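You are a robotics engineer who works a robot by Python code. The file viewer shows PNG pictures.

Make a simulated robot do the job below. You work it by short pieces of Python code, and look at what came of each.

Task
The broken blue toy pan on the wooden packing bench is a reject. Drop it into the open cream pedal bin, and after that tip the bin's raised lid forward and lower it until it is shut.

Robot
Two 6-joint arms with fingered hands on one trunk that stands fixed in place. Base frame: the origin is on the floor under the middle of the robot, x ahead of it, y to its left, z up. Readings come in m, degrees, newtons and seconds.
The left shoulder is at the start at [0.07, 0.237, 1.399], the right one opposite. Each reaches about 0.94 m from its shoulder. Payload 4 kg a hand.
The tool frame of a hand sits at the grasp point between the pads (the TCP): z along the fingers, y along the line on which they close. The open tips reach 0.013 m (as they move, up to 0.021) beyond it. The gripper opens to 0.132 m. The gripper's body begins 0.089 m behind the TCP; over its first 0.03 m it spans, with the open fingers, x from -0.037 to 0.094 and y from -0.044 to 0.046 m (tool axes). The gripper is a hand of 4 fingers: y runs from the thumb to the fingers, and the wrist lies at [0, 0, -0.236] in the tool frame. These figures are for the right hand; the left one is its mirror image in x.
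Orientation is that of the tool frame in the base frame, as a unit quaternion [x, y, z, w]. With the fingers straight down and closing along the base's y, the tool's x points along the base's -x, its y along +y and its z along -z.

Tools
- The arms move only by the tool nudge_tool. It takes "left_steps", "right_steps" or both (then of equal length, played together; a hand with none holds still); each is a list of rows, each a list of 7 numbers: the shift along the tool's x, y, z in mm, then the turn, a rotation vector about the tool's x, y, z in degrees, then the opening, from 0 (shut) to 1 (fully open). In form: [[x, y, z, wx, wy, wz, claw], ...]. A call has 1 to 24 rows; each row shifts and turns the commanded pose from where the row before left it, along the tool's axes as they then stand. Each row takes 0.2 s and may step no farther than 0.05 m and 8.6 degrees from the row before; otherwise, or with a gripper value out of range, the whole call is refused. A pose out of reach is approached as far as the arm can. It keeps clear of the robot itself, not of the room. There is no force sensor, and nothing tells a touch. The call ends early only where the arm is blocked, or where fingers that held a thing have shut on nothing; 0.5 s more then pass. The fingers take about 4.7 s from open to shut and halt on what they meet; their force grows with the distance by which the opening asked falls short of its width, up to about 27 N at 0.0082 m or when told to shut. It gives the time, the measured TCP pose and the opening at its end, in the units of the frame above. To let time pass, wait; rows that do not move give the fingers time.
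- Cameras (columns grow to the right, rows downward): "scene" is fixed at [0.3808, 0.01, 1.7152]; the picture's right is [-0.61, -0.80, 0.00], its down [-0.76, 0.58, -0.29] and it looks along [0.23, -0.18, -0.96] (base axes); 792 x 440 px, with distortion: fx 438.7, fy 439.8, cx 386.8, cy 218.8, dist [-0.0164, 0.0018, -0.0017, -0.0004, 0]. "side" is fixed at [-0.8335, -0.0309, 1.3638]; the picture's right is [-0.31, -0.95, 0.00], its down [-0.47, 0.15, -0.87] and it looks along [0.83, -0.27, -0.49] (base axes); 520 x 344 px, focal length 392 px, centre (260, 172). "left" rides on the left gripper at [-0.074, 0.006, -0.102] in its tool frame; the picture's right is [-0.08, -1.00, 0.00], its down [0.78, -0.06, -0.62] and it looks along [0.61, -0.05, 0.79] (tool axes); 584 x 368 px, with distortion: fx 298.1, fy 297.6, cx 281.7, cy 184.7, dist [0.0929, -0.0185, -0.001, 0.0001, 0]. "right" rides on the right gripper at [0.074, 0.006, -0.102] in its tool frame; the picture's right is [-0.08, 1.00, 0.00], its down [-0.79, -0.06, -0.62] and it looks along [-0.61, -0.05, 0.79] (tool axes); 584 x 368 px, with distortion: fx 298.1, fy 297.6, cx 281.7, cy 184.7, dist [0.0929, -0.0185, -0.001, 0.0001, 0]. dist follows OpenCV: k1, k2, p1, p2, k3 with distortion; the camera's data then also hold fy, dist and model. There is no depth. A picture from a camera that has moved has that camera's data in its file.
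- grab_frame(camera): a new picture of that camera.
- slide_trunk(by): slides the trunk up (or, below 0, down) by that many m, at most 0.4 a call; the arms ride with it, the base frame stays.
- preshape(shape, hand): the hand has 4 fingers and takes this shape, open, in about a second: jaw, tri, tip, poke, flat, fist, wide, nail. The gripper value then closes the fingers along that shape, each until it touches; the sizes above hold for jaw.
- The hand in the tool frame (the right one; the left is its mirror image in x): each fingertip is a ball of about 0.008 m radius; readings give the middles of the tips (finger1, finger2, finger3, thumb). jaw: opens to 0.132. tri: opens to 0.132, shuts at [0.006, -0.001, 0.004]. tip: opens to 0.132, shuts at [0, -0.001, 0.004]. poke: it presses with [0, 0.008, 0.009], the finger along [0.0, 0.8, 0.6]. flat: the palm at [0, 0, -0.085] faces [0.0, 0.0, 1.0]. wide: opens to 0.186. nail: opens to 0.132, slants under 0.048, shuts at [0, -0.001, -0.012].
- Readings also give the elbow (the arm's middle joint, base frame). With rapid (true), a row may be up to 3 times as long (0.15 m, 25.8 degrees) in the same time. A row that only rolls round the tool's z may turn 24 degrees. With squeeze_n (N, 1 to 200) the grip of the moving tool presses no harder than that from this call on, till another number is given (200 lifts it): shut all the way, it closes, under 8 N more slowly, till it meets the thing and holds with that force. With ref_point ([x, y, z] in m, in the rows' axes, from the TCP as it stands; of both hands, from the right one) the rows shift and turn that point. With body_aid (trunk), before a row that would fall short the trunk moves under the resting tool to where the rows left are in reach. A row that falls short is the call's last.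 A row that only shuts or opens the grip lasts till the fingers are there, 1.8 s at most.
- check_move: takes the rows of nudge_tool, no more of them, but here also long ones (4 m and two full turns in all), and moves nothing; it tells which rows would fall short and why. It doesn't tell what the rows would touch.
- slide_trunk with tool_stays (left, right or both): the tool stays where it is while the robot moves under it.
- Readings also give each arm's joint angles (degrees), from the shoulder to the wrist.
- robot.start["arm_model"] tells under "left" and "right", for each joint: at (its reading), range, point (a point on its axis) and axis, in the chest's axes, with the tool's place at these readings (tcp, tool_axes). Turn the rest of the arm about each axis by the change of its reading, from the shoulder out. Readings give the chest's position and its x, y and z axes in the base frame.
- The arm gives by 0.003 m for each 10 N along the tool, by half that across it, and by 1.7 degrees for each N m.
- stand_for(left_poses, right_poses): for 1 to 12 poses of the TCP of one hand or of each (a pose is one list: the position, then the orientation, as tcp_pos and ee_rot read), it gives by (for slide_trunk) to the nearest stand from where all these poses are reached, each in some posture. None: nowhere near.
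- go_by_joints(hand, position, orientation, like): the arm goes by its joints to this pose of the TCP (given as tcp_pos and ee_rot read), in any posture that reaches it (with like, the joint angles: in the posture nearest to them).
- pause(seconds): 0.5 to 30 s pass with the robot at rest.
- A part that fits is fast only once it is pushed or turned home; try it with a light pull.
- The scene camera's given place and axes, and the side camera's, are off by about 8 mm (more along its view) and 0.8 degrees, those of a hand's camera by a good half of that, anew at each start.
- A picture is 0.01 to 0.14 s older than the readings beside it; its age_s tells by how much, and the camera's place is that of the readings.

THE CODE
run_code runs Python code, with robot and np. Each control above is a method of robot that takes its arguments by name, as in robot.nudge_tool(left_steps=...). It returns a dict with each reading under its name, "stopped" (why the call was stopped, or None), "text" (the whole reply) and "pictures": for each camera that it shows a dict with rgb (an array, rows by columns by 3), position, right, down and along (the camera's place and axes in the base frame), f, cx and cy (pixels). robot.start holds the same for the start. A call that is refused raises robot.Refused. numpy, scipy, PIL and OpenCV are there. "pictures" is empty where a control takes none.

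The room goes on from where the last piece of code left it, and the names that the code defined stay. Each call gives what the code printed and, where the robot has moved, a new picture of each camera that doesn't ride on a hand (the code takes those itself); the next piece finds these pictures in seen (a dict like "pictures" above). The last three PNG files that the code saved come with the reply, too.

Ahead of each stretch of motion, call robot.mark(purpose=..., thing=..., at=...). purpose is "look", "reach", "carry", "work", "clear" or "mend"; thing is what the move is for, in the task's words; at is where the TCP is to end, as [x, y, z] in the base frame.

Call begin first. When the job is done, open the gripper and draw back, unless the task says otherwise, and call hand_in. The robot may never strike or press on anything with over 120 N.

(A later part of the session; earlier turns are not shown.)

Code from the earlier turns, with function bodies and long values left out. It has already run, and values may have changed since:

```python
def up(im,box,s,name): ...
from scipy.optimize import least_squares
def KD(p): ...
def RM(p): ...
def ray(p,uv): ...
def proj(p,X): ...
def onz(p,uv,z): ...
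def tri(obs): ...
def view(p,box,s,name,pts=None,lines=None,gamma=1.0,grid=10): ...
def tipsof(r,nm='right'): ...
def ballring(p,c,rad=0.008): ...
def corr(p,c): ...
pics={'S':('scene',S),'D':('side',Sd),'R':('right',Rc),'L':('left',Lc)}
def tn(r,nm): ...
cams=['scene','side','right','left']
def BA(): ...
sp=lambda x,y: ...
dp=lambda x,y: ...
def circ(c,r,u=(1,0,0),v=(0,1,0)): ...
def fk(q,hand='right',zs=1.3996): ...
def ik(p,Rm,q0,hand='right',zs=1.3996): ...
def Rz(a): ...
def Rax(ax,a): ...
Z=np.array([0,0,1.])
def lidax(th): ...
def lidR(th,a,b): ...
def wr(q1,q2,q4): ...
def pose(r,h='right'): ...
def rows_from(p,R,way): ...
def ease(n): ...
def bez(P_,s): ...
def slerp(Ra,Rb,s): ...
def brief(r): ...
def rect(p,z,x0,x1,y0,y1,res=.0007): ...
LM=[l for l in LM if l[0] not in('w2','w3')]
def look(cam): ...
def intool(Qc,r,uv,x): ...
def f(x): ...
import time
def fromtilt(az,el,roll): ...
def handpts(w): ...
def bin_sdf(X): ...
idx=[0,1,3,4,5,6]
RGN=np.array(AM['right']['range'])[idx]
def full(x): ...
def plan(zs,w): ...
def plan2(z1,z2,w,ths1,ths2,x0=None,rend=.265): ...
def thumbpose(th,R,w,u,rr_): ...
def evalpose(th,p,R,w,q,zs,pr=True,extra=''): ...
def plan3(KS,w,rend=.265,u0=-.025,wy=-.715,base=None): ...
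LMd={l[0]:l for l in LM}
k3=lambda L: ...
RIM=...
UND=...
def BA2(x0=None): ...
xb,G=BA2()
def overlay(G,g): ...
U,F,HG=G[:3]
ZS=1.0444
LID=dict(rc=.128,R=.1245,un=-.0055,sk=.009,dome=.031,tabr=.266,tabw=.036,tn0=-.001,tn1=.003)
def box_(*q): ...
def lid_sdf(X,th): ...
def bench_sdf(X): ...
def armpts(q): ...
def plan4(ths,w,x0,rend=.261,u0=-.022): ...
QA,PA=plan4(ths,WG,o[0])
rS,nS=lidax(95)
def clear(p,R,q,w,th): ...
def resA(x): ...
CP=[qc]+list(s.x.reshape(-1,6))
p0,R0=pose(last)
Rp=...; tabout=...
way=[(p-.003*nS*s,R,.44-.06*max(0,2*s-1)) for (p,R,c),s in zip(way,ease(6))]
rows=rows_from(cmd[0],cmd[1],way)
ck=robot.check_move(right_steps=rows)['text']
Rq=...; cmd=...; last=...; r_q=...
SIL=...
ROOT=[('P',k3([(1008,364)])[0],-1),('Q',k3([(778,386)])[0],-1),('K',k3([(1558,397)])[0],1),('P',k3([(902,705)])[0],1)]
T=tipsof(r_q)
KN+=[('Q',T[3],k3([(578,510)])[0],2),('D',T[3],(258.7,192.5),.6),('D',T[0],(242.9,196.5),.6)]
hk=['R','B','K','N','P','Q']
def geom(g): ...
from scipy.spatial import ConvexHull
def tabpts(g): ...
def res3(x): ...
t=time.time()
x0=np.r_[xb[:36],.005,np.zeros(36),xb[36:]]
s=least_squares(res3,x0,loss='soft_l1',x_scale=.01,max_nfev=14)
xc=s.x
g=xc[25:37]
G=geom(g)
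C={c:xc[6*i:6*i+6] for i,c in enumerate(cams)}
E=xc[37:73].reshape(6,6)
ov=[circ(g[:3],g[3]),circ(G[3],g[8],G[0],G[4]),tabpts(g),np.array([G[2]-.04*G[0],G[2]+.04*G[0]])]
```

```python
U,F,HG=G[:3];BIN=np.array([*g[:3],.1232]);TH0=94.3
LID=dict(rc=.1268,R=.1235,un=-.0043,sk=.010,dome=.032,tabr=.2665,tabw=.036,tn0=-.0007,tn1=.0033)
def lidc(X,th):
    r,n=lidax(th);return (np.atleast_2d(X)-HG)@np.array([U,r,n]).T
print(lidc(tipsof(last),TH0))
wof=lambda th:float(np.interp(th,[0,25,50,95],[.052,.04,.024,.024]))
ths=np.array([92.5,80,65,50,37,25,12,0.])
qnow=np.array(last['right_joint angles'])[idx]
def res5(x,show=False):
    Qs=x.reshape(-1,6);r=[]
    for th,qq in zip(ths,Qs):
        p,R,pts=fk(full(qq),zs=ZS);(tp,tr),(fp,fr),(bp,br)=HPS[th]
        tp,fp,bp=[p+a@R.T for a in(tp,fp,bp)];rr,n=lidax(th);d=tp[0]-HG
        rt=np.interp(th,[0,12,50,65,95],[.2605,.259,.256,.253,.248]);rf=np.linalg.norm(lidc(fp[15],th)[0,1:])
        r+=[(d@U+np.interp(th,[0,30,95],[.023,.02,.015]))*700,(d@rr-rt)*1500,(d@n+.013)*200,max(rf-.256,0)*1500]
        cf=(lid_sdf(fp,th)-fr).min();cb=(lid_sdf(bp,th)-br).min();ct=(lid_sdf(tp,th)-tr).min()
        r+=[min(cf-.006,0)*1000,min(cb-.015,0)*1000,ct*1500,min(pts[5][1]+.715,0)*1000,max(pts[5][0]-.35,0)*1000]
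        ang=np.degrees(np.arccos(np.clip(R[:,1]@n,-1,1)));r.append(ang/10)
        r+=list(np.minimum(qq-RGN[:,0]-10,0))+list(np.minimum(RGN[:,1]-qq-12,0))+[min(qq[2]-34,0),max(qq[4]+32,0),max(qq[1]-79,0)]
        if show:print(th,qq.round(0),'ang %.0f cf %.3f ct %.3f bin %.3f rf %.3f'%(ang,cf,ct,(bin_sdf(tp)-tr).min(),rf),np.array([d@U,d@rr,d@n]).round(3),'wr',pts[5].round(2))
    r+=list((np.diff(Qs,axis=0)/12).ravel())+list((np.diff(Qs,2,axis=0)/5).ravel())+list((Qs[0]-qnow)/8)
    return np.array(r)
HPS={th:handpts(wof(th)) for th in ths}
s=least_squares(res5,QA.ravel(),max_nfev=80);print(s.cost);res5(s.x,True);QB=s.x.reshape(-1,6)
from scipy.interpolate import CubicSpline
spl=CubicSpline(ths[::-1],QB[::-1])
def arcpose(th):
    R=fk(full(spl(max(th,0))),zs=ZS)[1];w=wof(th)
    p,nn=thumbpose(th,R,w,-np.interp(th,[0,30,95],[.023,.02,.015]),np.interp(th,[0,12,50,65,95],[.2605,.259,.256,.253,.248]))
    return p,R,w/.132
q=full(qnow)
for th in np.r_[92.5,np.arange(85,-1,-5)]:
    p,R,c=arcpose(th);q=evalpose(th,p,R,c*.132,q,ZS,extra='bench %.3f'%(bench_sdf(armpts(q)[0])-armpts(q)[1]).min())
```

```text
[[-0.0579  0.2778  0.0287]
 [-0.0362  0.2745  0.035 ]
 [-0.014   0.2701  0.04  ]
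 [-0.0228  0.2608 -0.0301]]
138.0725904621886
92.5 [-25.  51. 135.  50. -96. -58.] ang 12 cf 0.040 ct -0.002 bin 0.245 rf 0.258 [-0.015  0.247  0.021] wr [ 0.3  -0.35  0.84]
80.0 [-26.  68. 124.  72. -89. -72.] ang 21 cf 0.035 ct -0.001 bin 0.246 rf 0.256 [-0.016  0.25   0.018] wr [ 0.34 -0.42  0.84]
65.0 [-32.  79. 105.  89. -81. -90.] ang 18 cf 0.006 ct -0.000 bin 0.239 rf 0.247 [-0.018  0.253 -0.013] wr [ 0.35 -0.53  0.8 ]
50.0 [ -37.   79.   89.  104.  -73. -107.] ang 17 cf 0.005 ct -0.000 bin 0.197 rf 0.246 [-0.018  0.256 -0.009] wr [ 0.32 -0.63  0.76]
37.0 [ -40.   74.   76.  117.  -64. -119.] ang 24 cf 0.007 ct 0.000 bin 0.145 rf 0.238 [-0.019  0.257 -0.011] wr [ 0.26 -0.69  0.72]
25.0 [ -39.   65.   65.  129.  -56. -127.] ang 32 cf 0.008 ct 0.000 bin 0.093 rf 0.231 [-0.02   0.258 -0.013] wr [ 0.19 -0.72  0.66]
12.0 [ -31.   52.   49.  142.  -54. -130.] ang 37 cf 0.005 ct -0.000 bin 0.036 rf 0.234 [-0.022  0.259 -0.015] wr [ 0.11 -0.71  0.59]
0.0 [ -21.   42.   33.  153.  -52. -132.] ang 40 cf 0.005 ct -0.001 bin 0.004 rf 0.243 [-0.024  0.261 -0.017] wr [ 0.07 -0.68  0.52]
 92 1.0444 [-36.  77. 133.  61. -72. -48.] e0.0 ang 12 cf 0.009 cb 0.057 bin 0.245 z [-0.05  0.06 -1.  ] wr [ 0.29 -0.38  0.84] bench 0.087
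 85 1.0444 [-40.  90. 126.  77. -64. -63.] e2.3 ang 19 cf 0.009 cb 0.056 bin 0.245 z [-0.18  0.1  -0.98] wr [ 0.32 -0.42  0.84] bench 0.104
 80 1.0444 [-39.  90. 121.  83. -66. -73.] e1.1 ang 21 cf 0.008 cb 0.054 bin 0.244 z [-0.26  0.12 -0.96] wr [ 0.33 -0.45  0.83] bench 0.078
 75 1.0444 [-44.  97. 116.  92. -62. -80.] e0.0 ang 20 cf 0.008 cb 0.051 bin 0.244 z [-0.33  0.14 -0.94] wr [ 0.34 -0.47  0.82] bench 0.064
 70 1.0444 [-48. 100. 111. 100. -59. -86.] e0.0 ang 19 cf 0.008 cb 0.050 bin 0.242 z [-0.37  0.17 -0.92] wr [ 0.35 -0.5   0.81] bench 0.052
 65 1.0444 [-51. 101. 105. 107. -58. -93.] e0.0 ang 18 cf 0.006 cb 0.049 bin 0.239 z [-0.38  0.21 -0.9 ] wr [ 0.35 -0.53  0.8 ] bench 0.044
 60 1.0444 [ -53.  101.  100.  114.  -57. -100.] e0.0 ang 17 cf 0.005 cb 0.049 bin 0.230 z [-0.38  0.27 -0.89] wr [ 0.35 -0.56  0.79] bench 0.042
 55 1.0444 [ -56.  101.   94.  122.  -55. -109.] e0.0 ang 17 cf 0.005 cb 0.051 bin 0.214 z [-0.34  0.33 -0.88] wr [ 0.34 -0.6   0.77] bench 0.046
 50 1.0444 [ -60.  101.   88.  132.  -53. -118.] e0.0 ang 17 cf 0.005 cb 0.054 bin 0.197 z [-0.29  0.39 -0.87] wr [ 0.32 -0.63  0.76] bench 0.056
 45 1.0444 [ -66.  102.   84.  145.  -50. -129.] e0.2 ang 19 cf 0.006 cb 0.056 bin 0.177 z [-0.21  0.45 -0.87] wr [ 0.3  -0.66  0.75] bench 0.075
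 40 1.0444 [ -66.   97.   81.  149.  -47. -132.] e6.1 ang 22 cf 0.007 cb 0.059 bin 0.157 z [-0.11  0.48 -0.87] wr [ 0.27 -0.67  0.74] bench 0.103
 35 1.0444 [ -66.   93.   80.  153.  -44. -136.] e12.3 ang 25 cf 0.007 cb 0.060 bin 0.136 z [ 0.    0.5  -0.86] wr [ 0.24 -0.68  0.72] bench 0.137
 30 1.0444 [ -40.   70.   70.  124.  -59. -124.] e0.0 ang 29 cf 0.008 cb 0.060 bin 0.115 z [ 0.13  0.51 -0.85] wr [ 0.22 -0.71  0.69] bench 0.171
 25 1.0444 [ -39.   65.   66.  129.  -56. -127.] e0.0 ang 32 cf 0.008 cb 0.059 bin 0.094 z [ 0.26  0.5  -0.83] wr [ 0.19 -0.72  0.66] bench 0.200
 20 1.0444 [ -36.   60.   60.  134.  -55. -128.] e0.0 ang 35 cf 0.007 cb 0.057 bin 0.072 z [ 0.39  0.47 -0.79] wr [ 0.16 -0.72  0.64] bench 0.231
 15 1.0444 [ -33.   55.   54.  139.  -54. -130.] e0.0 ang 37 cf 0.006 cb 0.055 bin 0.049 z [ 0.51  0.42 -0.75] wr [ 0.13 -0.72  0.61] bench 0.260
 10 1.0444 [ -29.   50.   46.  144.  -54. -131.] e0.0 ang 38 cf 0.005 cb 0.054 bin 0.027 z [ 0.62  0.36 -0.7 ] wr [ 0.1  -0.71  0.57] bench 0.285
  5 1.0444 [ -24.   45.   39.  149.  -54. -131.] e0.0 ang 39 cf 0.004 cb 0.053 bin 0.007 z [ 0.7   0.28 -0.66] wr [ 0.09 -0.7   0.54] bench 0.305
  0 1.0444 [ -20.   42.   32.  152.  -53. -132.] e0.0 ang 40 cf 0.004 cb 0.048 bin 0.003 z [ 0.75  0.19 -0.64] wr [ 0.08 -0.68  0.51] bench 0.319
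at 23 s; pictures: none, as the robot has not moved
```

```python
def res6(x):
    r=list(res5(x))
    for th,qq in zip(ths[:3],x.reshape(-1,6)):
        p,R,_=fk(full(qq),zs=ZS);r.append((lidc(p+R@HPS[th][0][0][0],th)[0,2]+.013)*3000)
    return np.array(r)
s=least_squares(res6,QB.ravel(),max_nfev=80);print(s.cost);res5(s.x,True);QB=s.x.reshape(-1,6)
spl=CubicSpline(ths[::-1],QB[::-1])
for th in np.r_[92.5,np.arange(85,-1,-5)]:
    p,R,c=arcpose(th);q=full(spl(th));q=evalpose(th,p,R,c*.132,q,ZS,extra='bench %.3f'%(bench_sdf(armpts(q)[0])-armpts(q)[1]).min())
print(arcpose(92.5)[0],cmd[0],pose(last)[0],fk(last['right_joint angles'],zs=ZS)[0])
```

```text
51.905411029211976
92.5 [-31.  74. 128.  71. -76. -53.] ang 13 cf 0.011 ct -0.000 bin 0.245 rf 0.256 [-0.015  0.248 -0.013] wr [ 0.32 -0.4   0.84]
80.0 [-31.  78. 115.  87. -79. -72.] ang 10 cf 0.010 ct -0.000 bin 0.244 rf 0.254 [-0.016  0.25  -0.013] wr [ 0.35 -0.47  0.82]
65.0 [-33.  79.  99.  99. -79. -90.] ang 7 cf 0.006 ct 0.000 bin 0.239 rf 0.251 [-0.017  0.253 -0.013] wr [ 0.35 -0.57  0.79]
50.0 [ -37.   78.   85.  109.  -73. -107.] ang 13 cf 0.006 ct -0.000 bin 0.197 rf 0.248 [-0.019  0.256 -0.01 ] wr [ 0.31 -0.65  0.76]
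37.0 [ -40.   74.   75.  118.  -65. -118.] ang 23 cf 0.007 ct 0.000 bin 0.145 rf 0.239 [-0.019  0.257 -0.011] wr [ 0.26 -0.69  0.72]
25.0 [ -38.   65.   65.  128.  -56. -124.] ang 33 cf 0.007 ct 0.000 bin 0.093 rf 0.231 [-0.02   0.258 -0.013] wr [ 0.19 -0.72  0.66]
12.0 [ -30.   52.   50.  141.  -53. -126.] ang 39 cf 0.006 ct -0.000 bin 0.036 rf 0.236 [-0.022  0.259 -0.016] wr [ 0.12 -0.71  0.59]
0.0 [ -21.   42.   34.  152.  -51. -126.] ang 41 cf 0.006 ct -0.000 bin 0.003 rf 0.248 [-0.024  0.261 -0.018] wr [ 0.08 -0.68  0.52]
 92 1.0444 [-31.  74. 128.  71. -76. -53.] e0.0 ang 13 cf 0.011 cb 0.057 bin 0.245 z [-0.15  0.16 -0.98] wr [ 0.32 -0.4   0.84] bench 0.080
 85 1.0444 [-30.  77. 120.  81. -79. -65.] e0.0 ang 11 cf 0.011 cb 0.054 bin 0.245 z [-0.27  0.2  -0.94] wr [ 0.34 -0.44  0.83] bench 0.057
 80 1.0444 [-31.  78. 115.  87. -79. -72.] e0.0 ang 10 cf 0.010 cb 0.051 bin 0.244 z [-0.32  0.23 -0.92] wr [ 0.35 -0.47  0.82] bench 0.045
 75 1.0444 [-31.  79. 110.  92. -79. -78.] e0.0 ang 8 cf 0.009 cb 0.050 bin 0.244 z [-0.35  0.27 -0.89] wr [ 0.35 -0.51  0.81] bench 0.039
 70 1.0444 [-32.  80. 104.  96. -79. -84.] e0.0 ang 7 cf 0.008 cb 0.049 bin 0.242 z [-0.37  0.32 -0.87] wr [ 0.35 -0.54  0.8 ] bench 0.038
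 65 1.0444 [-33.  80.  99.  99. -79. -90.] e0.0 ang 7 cf 0.006 cb 0.049 bin 0.239 z [-0.36  0.36 -0.86] wr [ 0.35 -0.57  0.79] bench 0.043
 60 1.0444 [-34.  79.  94. 102. -78. -96.] e0.0 ang 8 cf 0.006 cb 0.050 bin 0.230 z [-0.34  0.4  -0.85] wr [ 0.34 -0.6   0.78] bench 0.051
 55 1.0444 [ -35.   79.   90.  106.  -76. -101.] e0.0 ang 10 cf 0.005 cb 0.052 bin 0.214 z [-0.3   0.43 -0.85] wr [ 0.33 -0.62  0.77] bench 0.065
 50 1.0444 [ -37.   78.   85.  109.  -74. -107.] e0.0 ang 13 cf 0.005 cb 0.055 bin 0.197 z [-0.25  0.46 -0.85] wr [ 0.31 -0.65  0.76] bench 0.087
 45 1.0444 [ -38.   77.   81.  112.  -70. -111.] e0.0 ang 17 cf 0.007 cb 0.057 bin 0.178 z [-0.18  0.49 -0.85] wr [ 0.3  -0.67  0.74] bench 0.112
 40 1.0444 [ -39.   75.   77.  116.  -67. -115.] e0.0 ang 21 cf 0.007 cb 0.059 bin 0.158 z [-0.09  0.51 -0.86] wr [ 0.27 -0.68  0.73] bench 0.141
 35 1.0444 [ -40.   73.   74.  120.  -63. -119.] e0.0 ang 25 cf 0.007 cb 0.060 bin 0.136 z [ 0.01  0.52 -0.86] wr [ 0.25 -0.7   0.71] bench 0.170
 30 1.0444 [ -40.   69.   70.  124.  -59. -122.] e0.0 ang 29 cf 0.008 cb 0.061 bin 0.115 z [ 0.13  0.51 -0.85] wr [ 0.22 -0.71  0.69] bench 0.200
 25 1.0444 [ -39.   65.   66.  129.  -56. -124.] e0.0 ang 33 cf 0.008 cb 0.059 bin 0.094 z [ 0.26  0.49 -0.83] wr [ 0.19 -0.72  0.67] bench 0.230
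 20 1.0444 [ -36.   60.   60.  133.  -54. -125.] e0.0 ang 36 cf 0.007 cb 0.057 bin 0.072 z [ 0.38  0.46 -0.8 ] wr [ 0.16 -0.72  0.64] bench 0.258
 15 1.0444 [ -33.   55.   54.  138.  -53. -125.] e0.0 ang 38 cf 0.006 cb 0.055 bin 0.049 z [ 0.51  0.42 -0.76] wr [ 0.13 -0.72  0.61] bench 0.283
 10 1.0444 [ -29.   50.   47.  143.  -53. -126.] e0.0 ang 39 cf 0.005 cb 0.054 bin 0.026 z [ 0.61  0.35 -0.71] wr [ 0.11 -0.71  0.57] bench 0.302
  5 1.0444 [ -24.   46.   39.  148.  -53. -126.] e0.0 ang 40 cf 0.005 cb 0.053 bin 0.007 z [ 0.69  0.27 -0.67] wr [ 0.09 -0.7   0.54] bench 0.315
  0 1.0444 [ -21.   42.   34.  152.  -51. -126.] e0.0 ang 41 cf 0.006 cb 0.050 bin 0.003 z [ 0.74  0.17 -0.65] wr [ 0.08 -0.68  0.52] bench 0.321
[ 0.2837 -0.3653  0.6073] [ 0.2736 -0.3612  0.6225] [ 0.2726 -0.3598  0.6225] [ 0.2729 -0.3599  0.6226]
at 23 s; pictures: none, as the robot has not moved
```

```python
p0,R0=pose(last);p1,R1,c1=arcpose(92.5)
way=[(bez([p0,p1],s),slerp(R0,R1,s),c1) for s in ease(5)]
way+=[arcpose(92.5-(92.5-42)*s) for s in ease(14)]
rows=rows_from(p0,R0,way);ck=robot.check_move(right_steps=rows)['text'];print(ck)
mx=np.linalg.norm(np.array(rows)[:,3:6],axis=1).max();print(mx)
if 'every row is in reach' in ck and mx<8.5:
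    robot.mark(purpose='work',thing="the bin's raised lid",at=[float(v) for v in way[-1][0]])
    last=robot.nudge_tool(right_steps=rows);brief(last);cmd=way[-1];print(cmd[0])
    Q=look('right')
    def lidov(th):
        r,n=lidax(th);return [tabout(th,LID['tn0']),tabout(th,LID['tn1'])]
    view(Q,(0,0,584,368),3,'a.png',None,lidov(42),0.7,grid=20)
    view(look('side'),(230,140,350,335),6,'b.png',tipsof(last),[circ(BIN[:3],BIN[3])],0.6)
```

```text
every row is in reach
right fingertips at the last pose, as now bent (base frame): [[0.232, -0.527, 0.546], [0.255, -0.529, 0.542], [0.277, -0.529, 0.537], [0.246, -0.587, 0.512]]
3.5766299510185053
{'stopped': None, 'time': 27.3, 'right_tcp_pos': [0.2511, -0.5578, 0.5306], 'right_ee_rot': [0.05, 0.961, 0.258, -0.083], 'right_gripper_width': 0.0296, 'right_fingertips': [[0.0227, 0.022, 0.0044], [0.0, 0.0221, 0.0046], [-0.0227, 0.0216, 0.0062], [0.0001, -0.0252, 0.0022]], 'right_joint angles': [-38.8, 75.9, 0.0, 78.9, 114.4, -68.6, -113.8], 'right_elbow': [0.0384, -0.585, 0.9584], 'chest position': [-0.0002, 0.0003, 1.0454], 'left_tcp_pos': [0.8082, 0.2385, 0.9978]}
[ 0.2514 -0.5592  0.5308]
at 27 s; pictures: scene, side, a.png, b.png
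```

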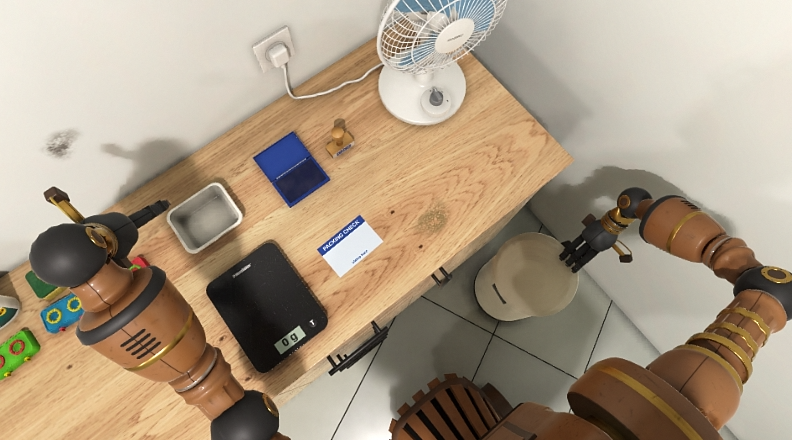

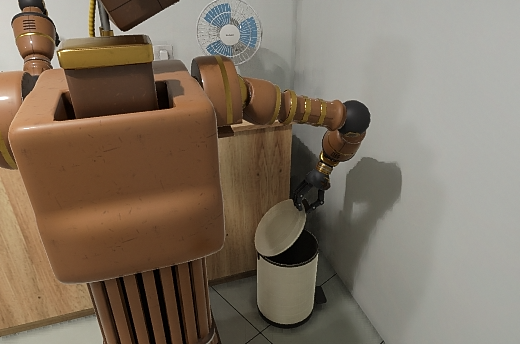

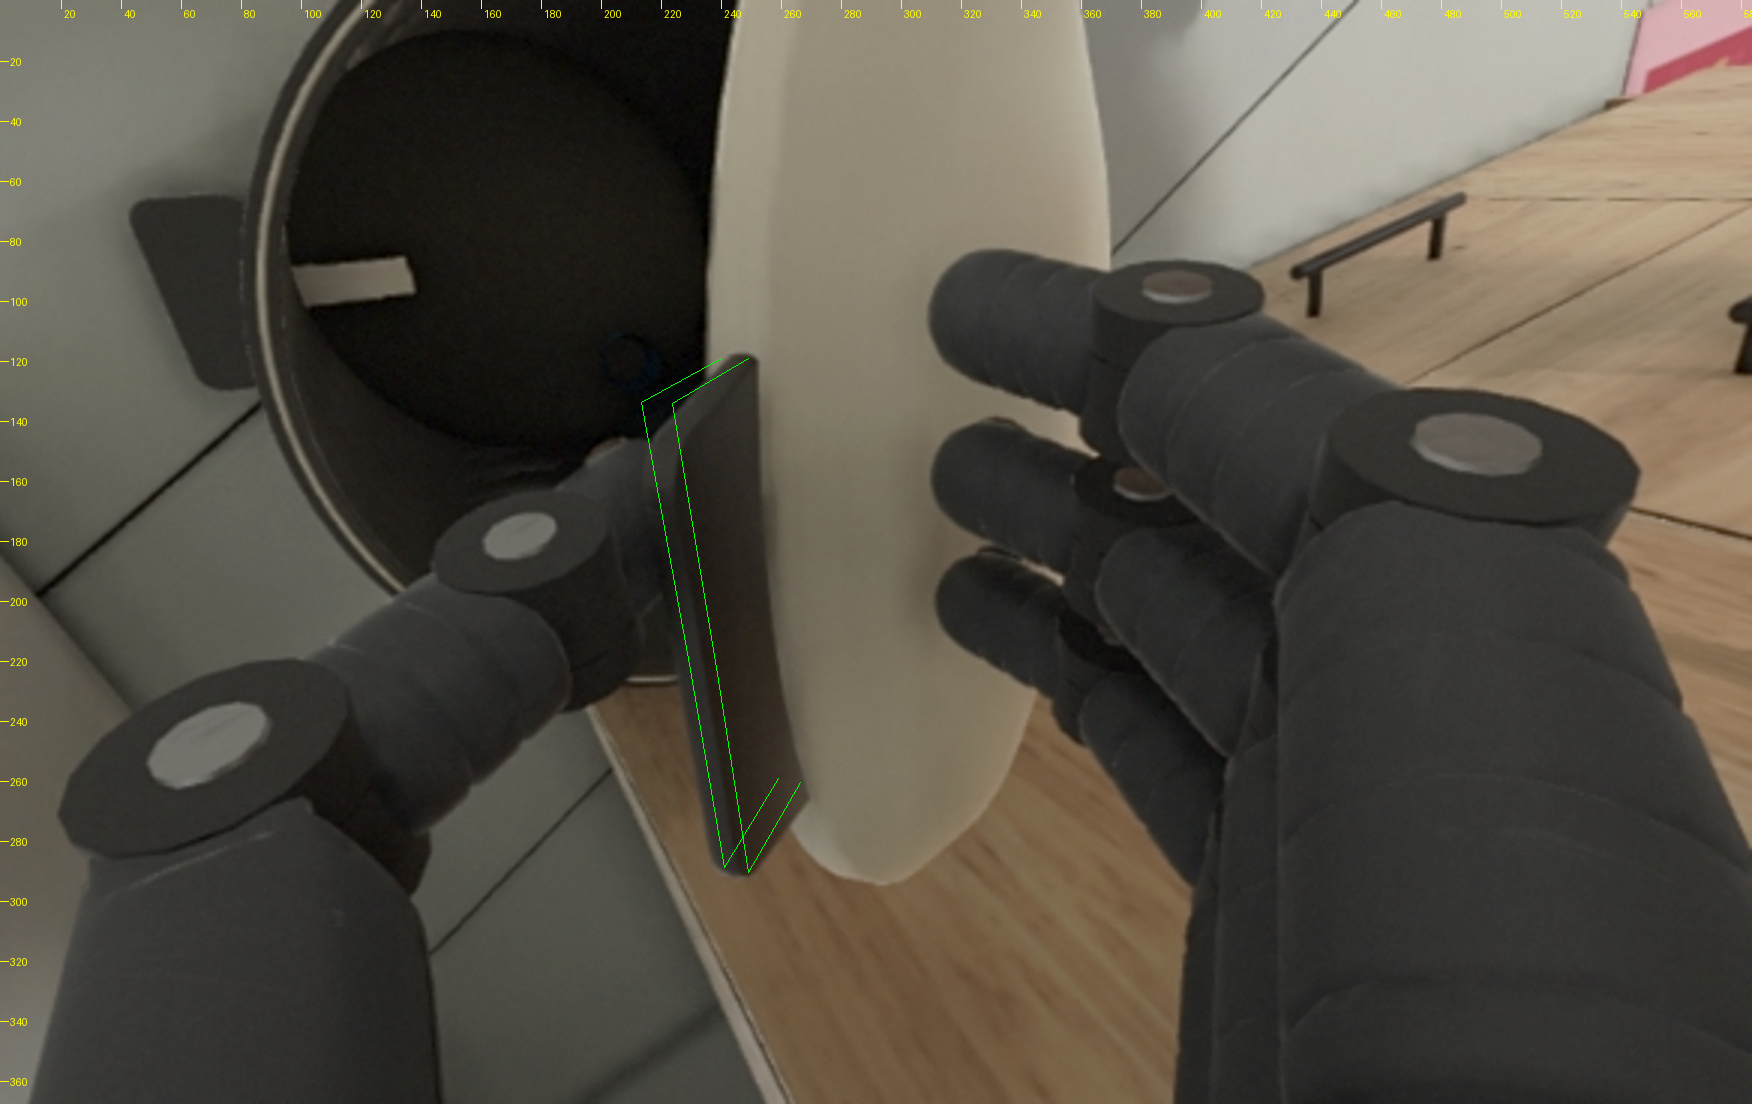

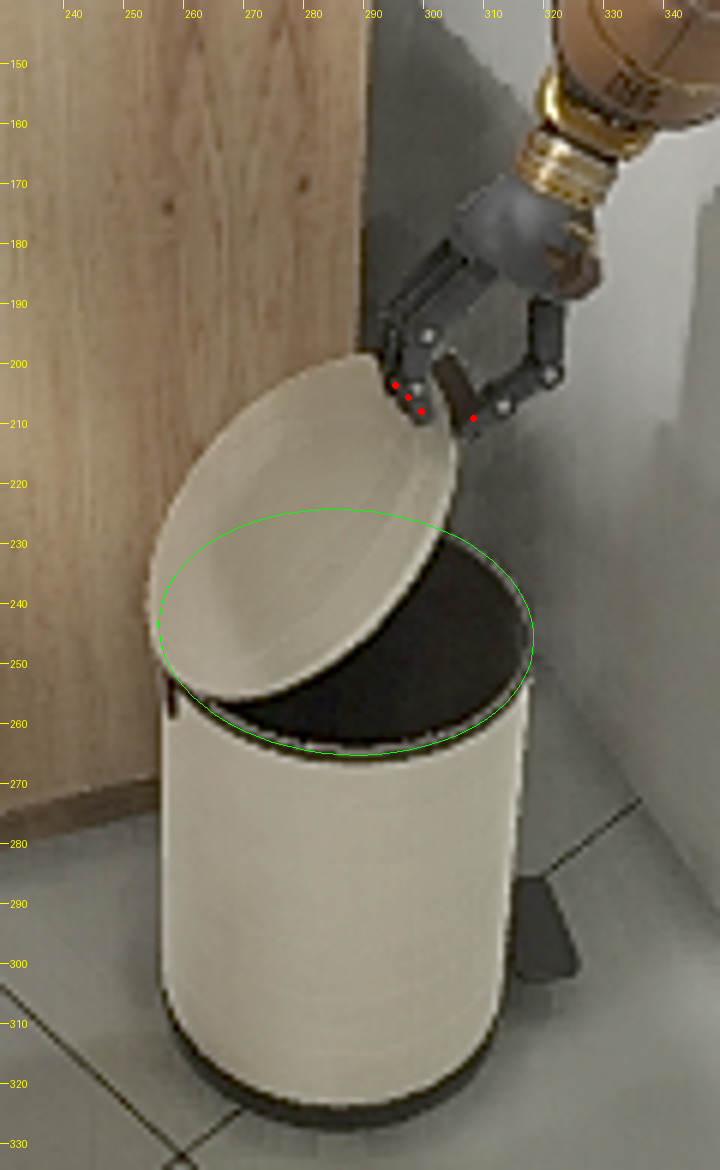

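```python
p0,R0=pose(last);p0=(p0+cmd[0])/2
way=[arcpose(42*(1-s)) for s in ease(17)]
way=[(p-Z*.001*s,R,c) for (p,R,c),s in zip(way,ease(17))]
rows=rows_from(p0,R0,way);ck=robot.check_move(right_steps=rows)['text'];print(ck)
mx=np.linalg.norm(np.array(rows)[:,3:6],axis=1).max();print(mx)
if 'every row is in reach' in ck and mx<8.5:
    robot.mark(purpose='work',thing="the bin's raised lid",at=[float(v) for v in way[-1][0]])
    last=robot.nudge_tool(right_steps=rows);brief(last);cmd=way[-1];print(cmd[0],lidc(tipsof(last),0))
    Q=look('right')
    view(Q,(0,0,584,368),3,'a.png',None,lidov(0),0.7,grid=20)
    view(look('side'),(230,180,350,335),7,'b.png',tipsof(last),None,0.6)
```

```text
every row is in reach
right fingertips at the last pose, as now bent (base frame): [[0.267, -0.612, 0.376], [0.272, -0.635, 0.375], [0.277, -0.657, 0.374], [0.24, -0.64, 0.341]]
8.456326311024444
{'stopped': None, 'time': 31.0, 'right_tcp_pos': [0.255, -0.637, 0.361], 'right_ee_rot': [0.576, 0.702, 0.332, 0.257], 'right_gripper_width': 0.0514, 'right_fingertips': [[0.0225, 0.0342, 0.0057], [0.0005, 0.0342, 0.0055], [-0.0228, 0.0328, 0.0057], [0.0001, -0.0357, 0.0037]], 'right_joint angles': [-19.7, 41.7, 0.0, 32.3, 152.2, -51.5, -126.9], 'right_elbow': [0.0081, -0.4742, 0.7799], 'chest position': [-0.0005, 0.0008, 1.045], 'left_tcp_pos': [0.8096, 0.2377, 0.9964]}
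[ 0.2537 -0.6364  0.3615] [[ 0.0145  0.2244  0.0322]
 [ 0.0222  0.245   0.0318]
 [ 0.0298  0.267   0.0301]
 [-0.0216  0.261  -0.0202]]
at 31 s; pictures: scene, side, a.png, b.png
```

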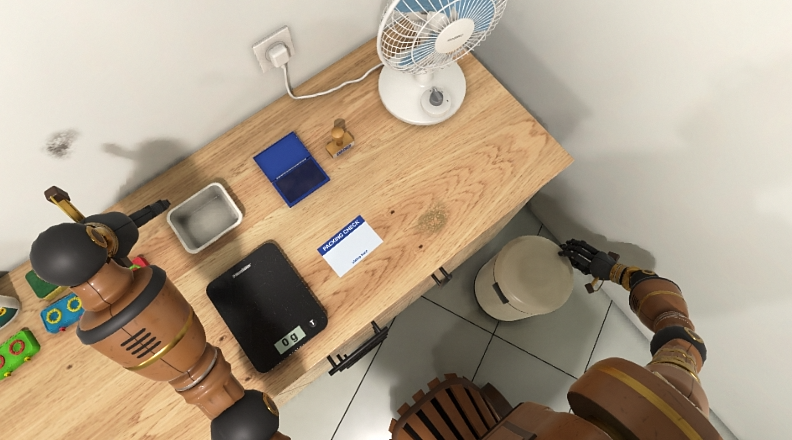

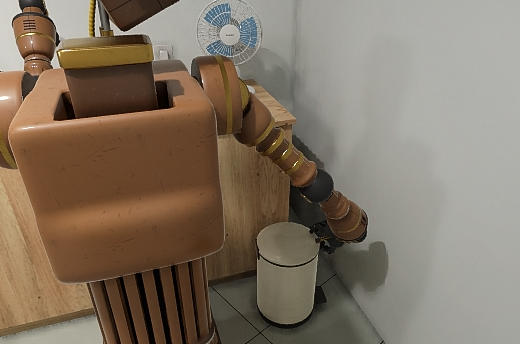

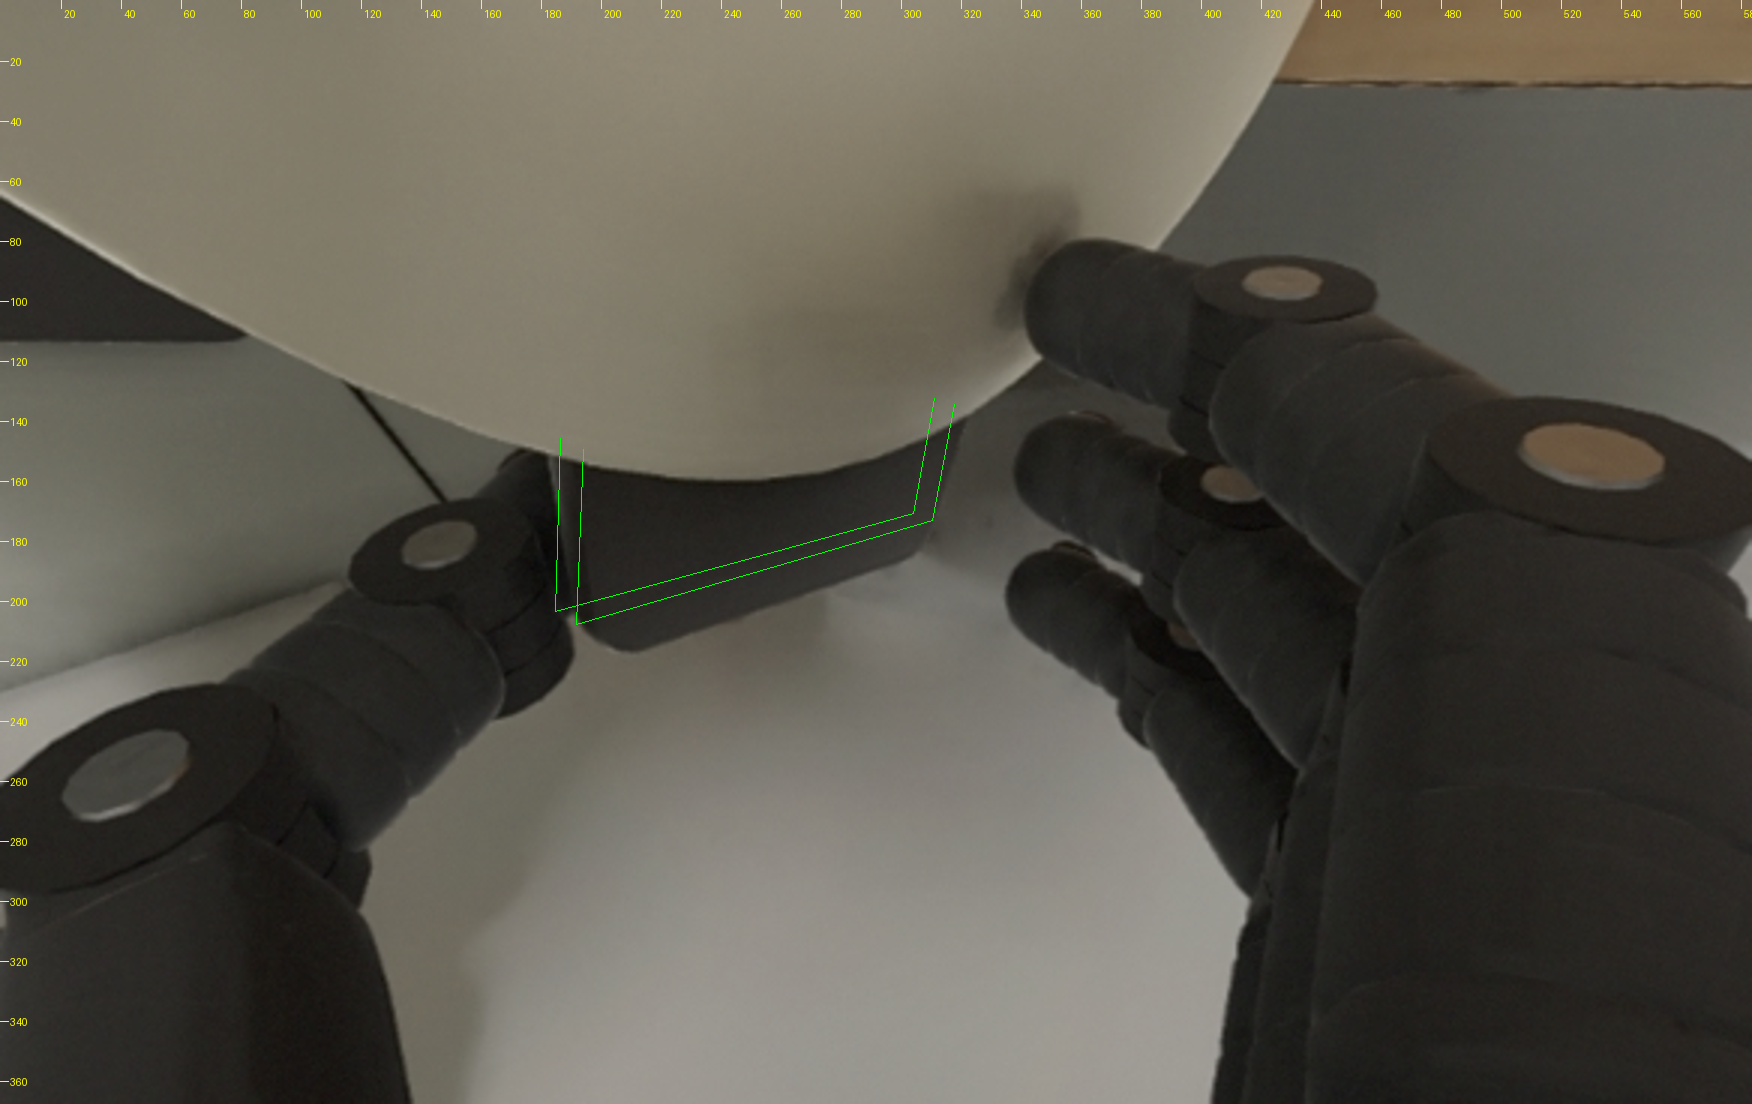

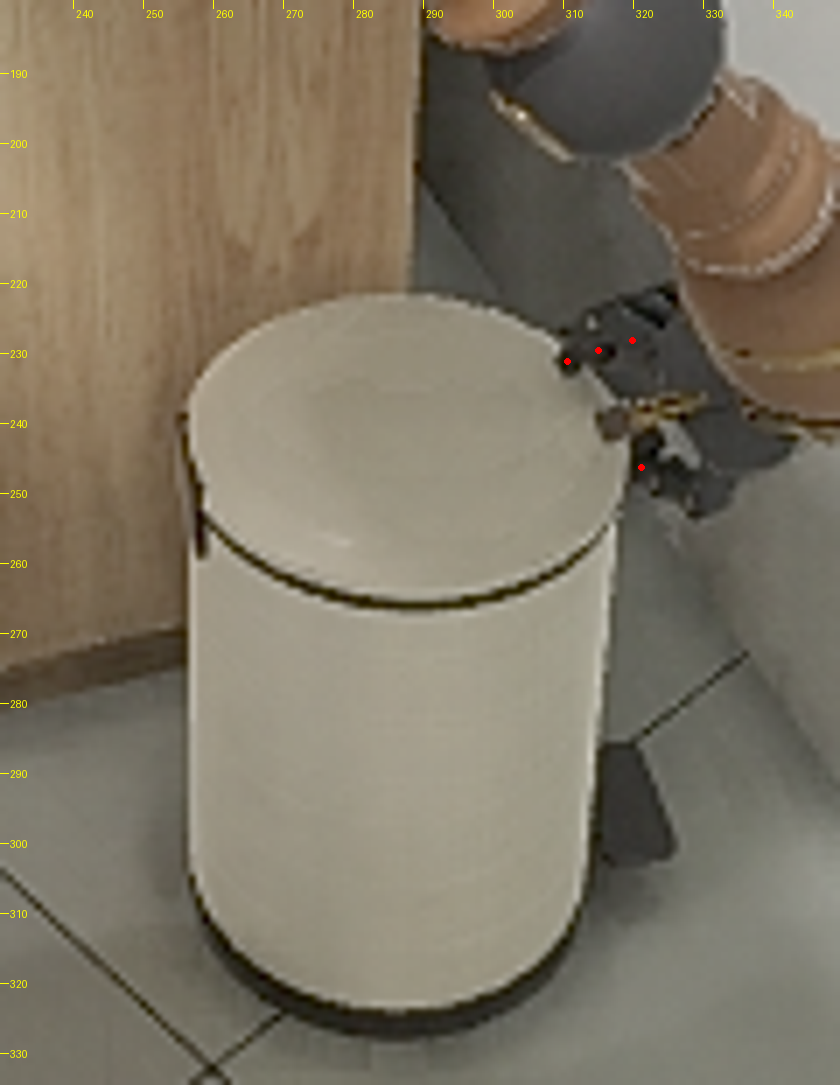

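```python
LID['tabr']=.272
p0,R0=pose(last);pe=np.array([.205,-.60,.50]);Re=arcpose(30)[1];n=16
way=[(bez([p0,p0-.06*U+.008*F,p0-.07*U+.05*Z,pe],s),slerp(R0,Re,s**1.4),1.0) for s in ease(n)]
q=np.array(last['right_joint angles']);ok=True
for i,(p,R,c) in enumerate(way):
    q=clear(p,R,q,min(.132,.052+.004*i),0);ok&=ik(p,R,q,zs=ZS)[1]<1
    (tp,tr),(fp,fr),(bp,br)=handpts(min(.132,.052+.004*i));ok&=(lid_sdf(p+np.vstack([tp,fp,bp])@R.T,0)-np.r_[tr,fr,br]).min()>0
rows=rows_from(p0,R0,way);ck=robot.check_move(right_steps=rows)['text'];print(ck,ok)
mx=np.linalg.norm(np.array(rows)[:,3:6],axis=1).max();print(mx)
if ok and 'every row is in reach' in ck and mx<8.5:
    robot.mark(purpose='clear',thing="the bin's lid",at=[float(v) for v in pe])
    last=robot.nudge_tool(right_steps=rows);brief(last)
    view(look('right'),(0,0,584,368),2,'a.png',None,None,0.7,grid=0)
    view(look('side'),(230,180,350,335),7,'b.png',None,[circ([*BIN[:2],.346],BIN[3])],0.6)
    view(look('scene'),(455,220,595,345),7,'c.png',None,[circ([*BIN[:2],.355],BIN[3])],0.7)
```

```text
[ 0.253 -0.637  0.361] [ -20.   42.   32.  152.  -52. -127.] e0.0 lid 0.001 bin 0.004 bench 0.160 wall 0.090
[ 0.247 -0.637  0.361] [ -20.   42.   32.  152.  -52. -128.] e0.0 lid 0.005 bin 0.007 bench 0.164 wall 0.088
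[ 0.24  -0.636  0.362] [ -21.   42.   32.  152.  -53. -128.] e0.0 lid 0.008 bin 0.011 bench 0.170 wall 0.085
[ 0.23  -0.636  0.365] [ -22.   43.   32.  151.  -55. -129.] e0.0 lid 0.011 bin 0.017 bench 0.176 wall 0.080
[ 0.221 -0.635  0.369] [ -23.   44.   33.  149.  -56. -130.] e0.0 lid 0.016 bin 0.023 bench 0.182 wall 0.073
[ 0.212 -0.633  0.376] [ -25.   45.   35.  147.  -57. -130.] e0.0 lid 0.023 bin 0.029 bench 0.186 wall 0.065
[ 0.205 -0.631  0.385] [ -27.   47.   38.  145.  -58. -131.] e0.0 lid 0.032 bin 0.035 bench 0.190 wall 0.057
[ 0.2   -0.628  0.397] [ -30.   49.   42.  143.  -58. -131.] e0.0 lid 0.037 bin 0.041 bench 0.192 wall 0.049
[ 0.197 -0.624  0.411] [ -34.   53.   47.  141.  -58. -131.] e0.0 lid 0.043 bin 0.049 bench 0.193 wall 0.043
[ 0.196 -0.62   0.428] [ -37.   56.   52.  140.  -58. -130.] e0.0 lid 0.050 bin 0.059 bench 0.193 wall 0.039
[ 0.196 -0.615  0.445] [ -41.   60.   57.  139.  -57. -130.] e0.0 lid 0.059 bin 0.071 bench 0.193 wall 0.037
[ 0.198 -0.611  0.461] [ -45.   65.   62.  139.  -56. -131.] e0.0 lid 0.070 bin 0.083 bench 0.192 wall 0.037
[ 0.2   -0.607  0.476] [ -49.   69.   66.  140.  -55. -131.] e0.0 lid 0.081 bin 0.095 bench 0.192 wall 0.040
[ 0.203 -0.603  0.489] [ -53.   74.   69.  142.  -54. -133.] e0.0 lid 0.091 bin 0.105 bench 0.191 wall 0.042
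[ 0.204 -0.601  0.497] [ -56.   77.   71.  145.  -53. -135.] e0.0 lid 0.098 bin 0.112 bench 0.191 wall 0.045
[ 0.205 -0.6    0.5  ] [ -58.   79.   72.  147.  -52. -135.] e0.0 lid 0.100 bin 0.114 bench 0.190 wall 0.046
every row is in reach
right fingertips at the last pose, as now bent (base frame): [[0.192, -0.564, 0.514], [0.214, -0.571, 0.514], [0.236, -0.578, 0.512], [0.195, -0.628, 0.478]] True
6.712825390751323
{'stopped': None, 'time': 34.7, 'right_tcp_pos': [0.202, -0.6018, 0.4991], 'right_ee_rot': [0.151, 0.949, 0.275, 0.025], 'right_gripper_width': 0.1314, 'right_fingertips': [[0.0236, 0.0742, 0.0051], [0.0001, 0.0734, 0.0047], [-0.0225, 0.0741, 0.0048], [-0.0001, -0.0766, 0.0022]], 'right_joint angles': [-57.5, 78.6, 0.0, 71.6, 146.3, -52.6, -135.4], 'right_elbow': [0.0259, -0.5889, 0.9774], 'chest position': [0.0, -0.0001, 1.0443], 'left_tcp_pos': [0.808, 0.2344, 0.9976]}
at 35 s; pictures: scene, side, a.png, b.png, c.png
```

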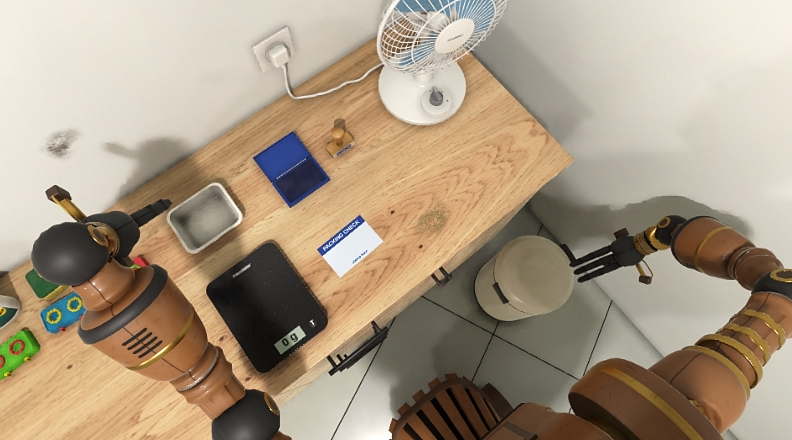

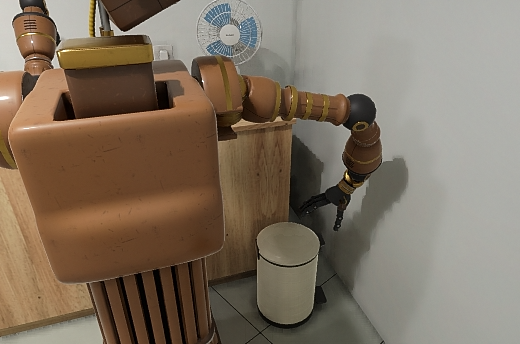

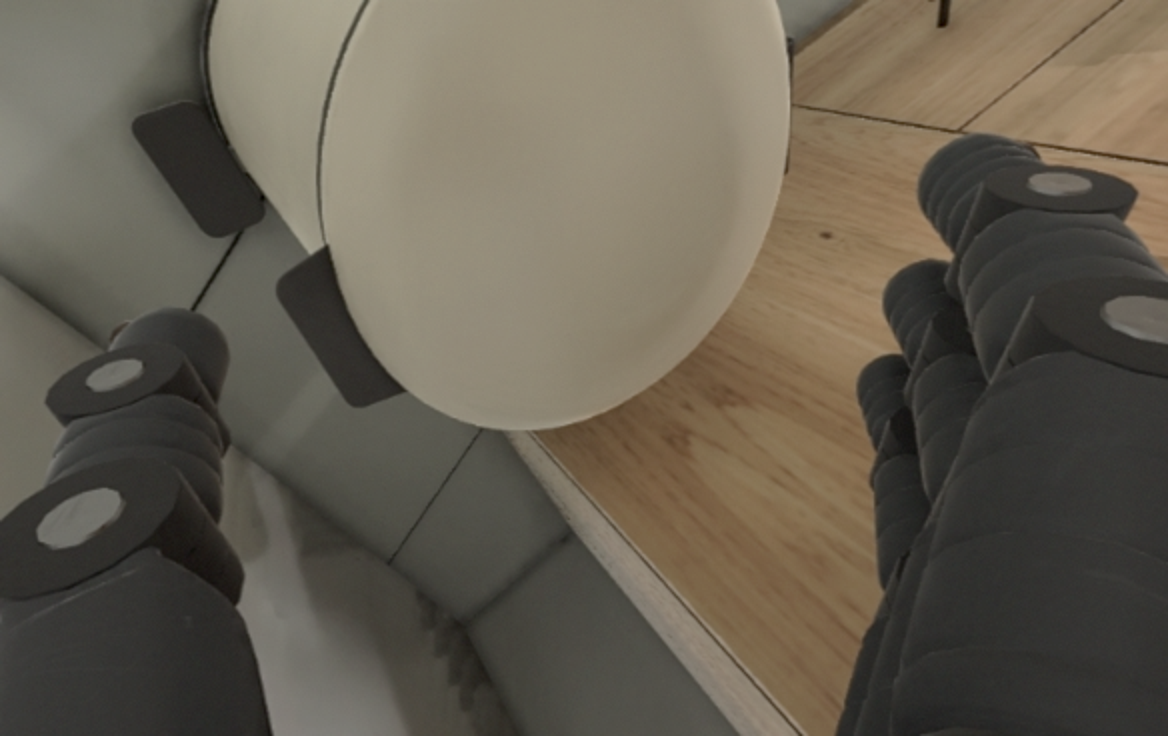

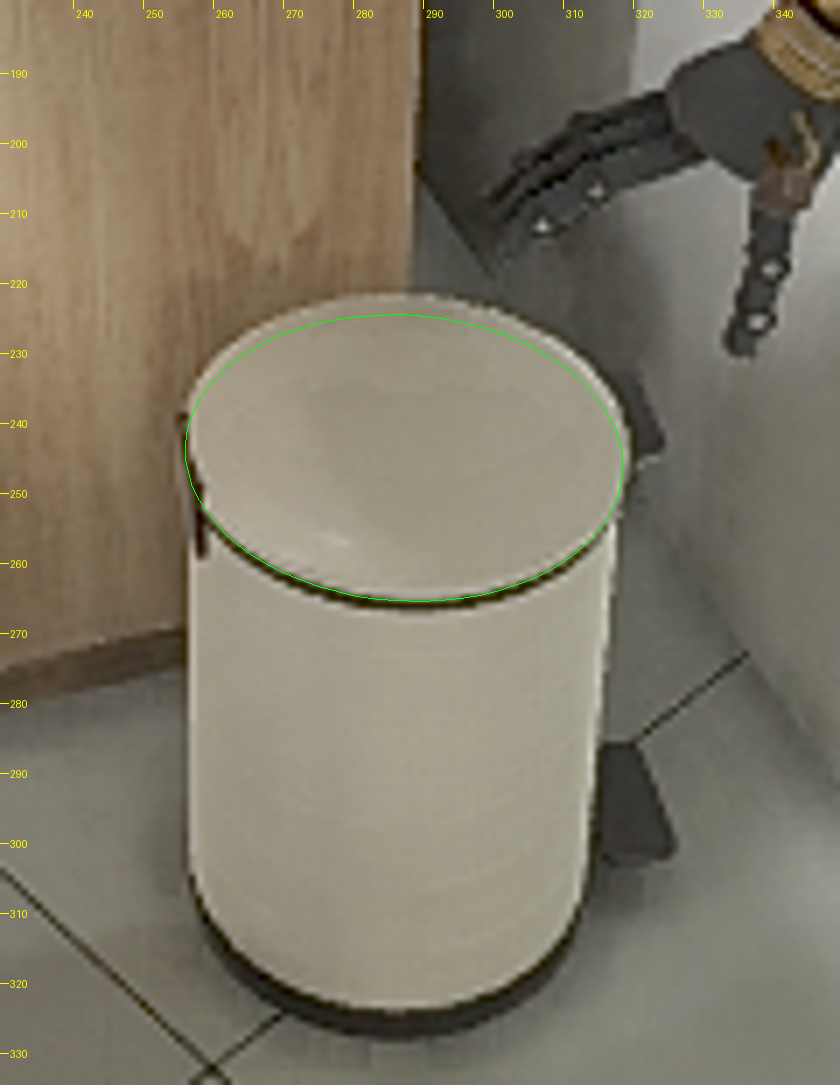

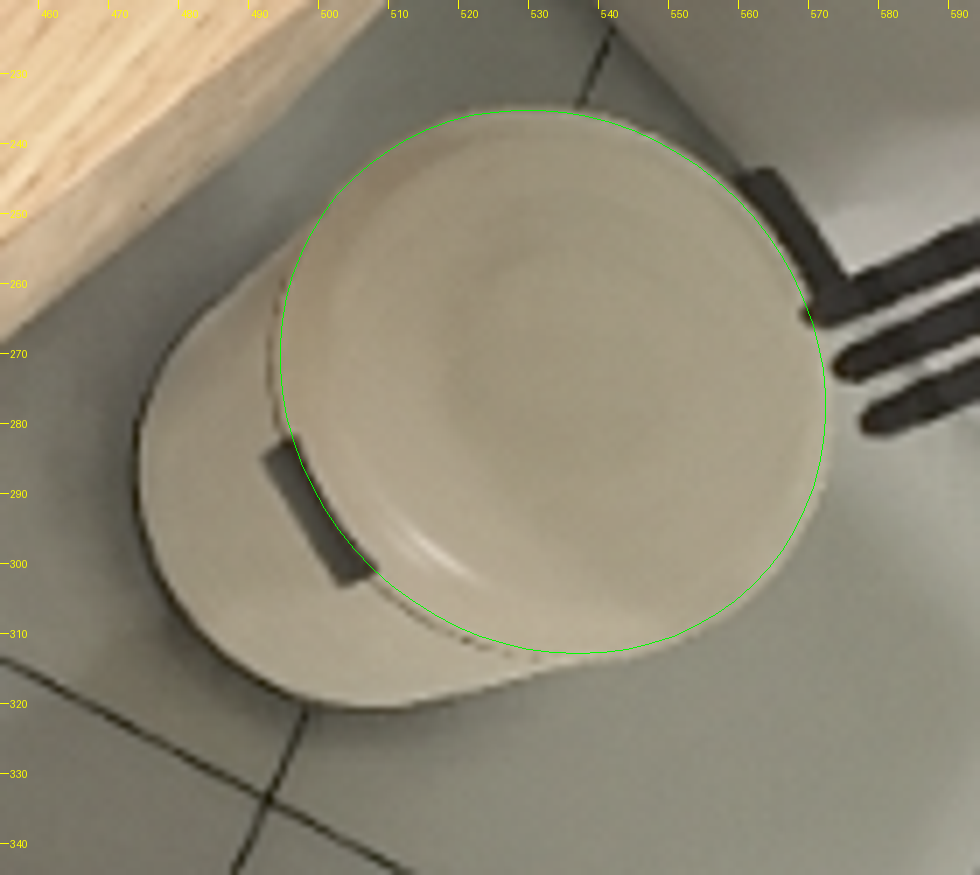

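Request:
hand_in()

```text
Handed in.
```

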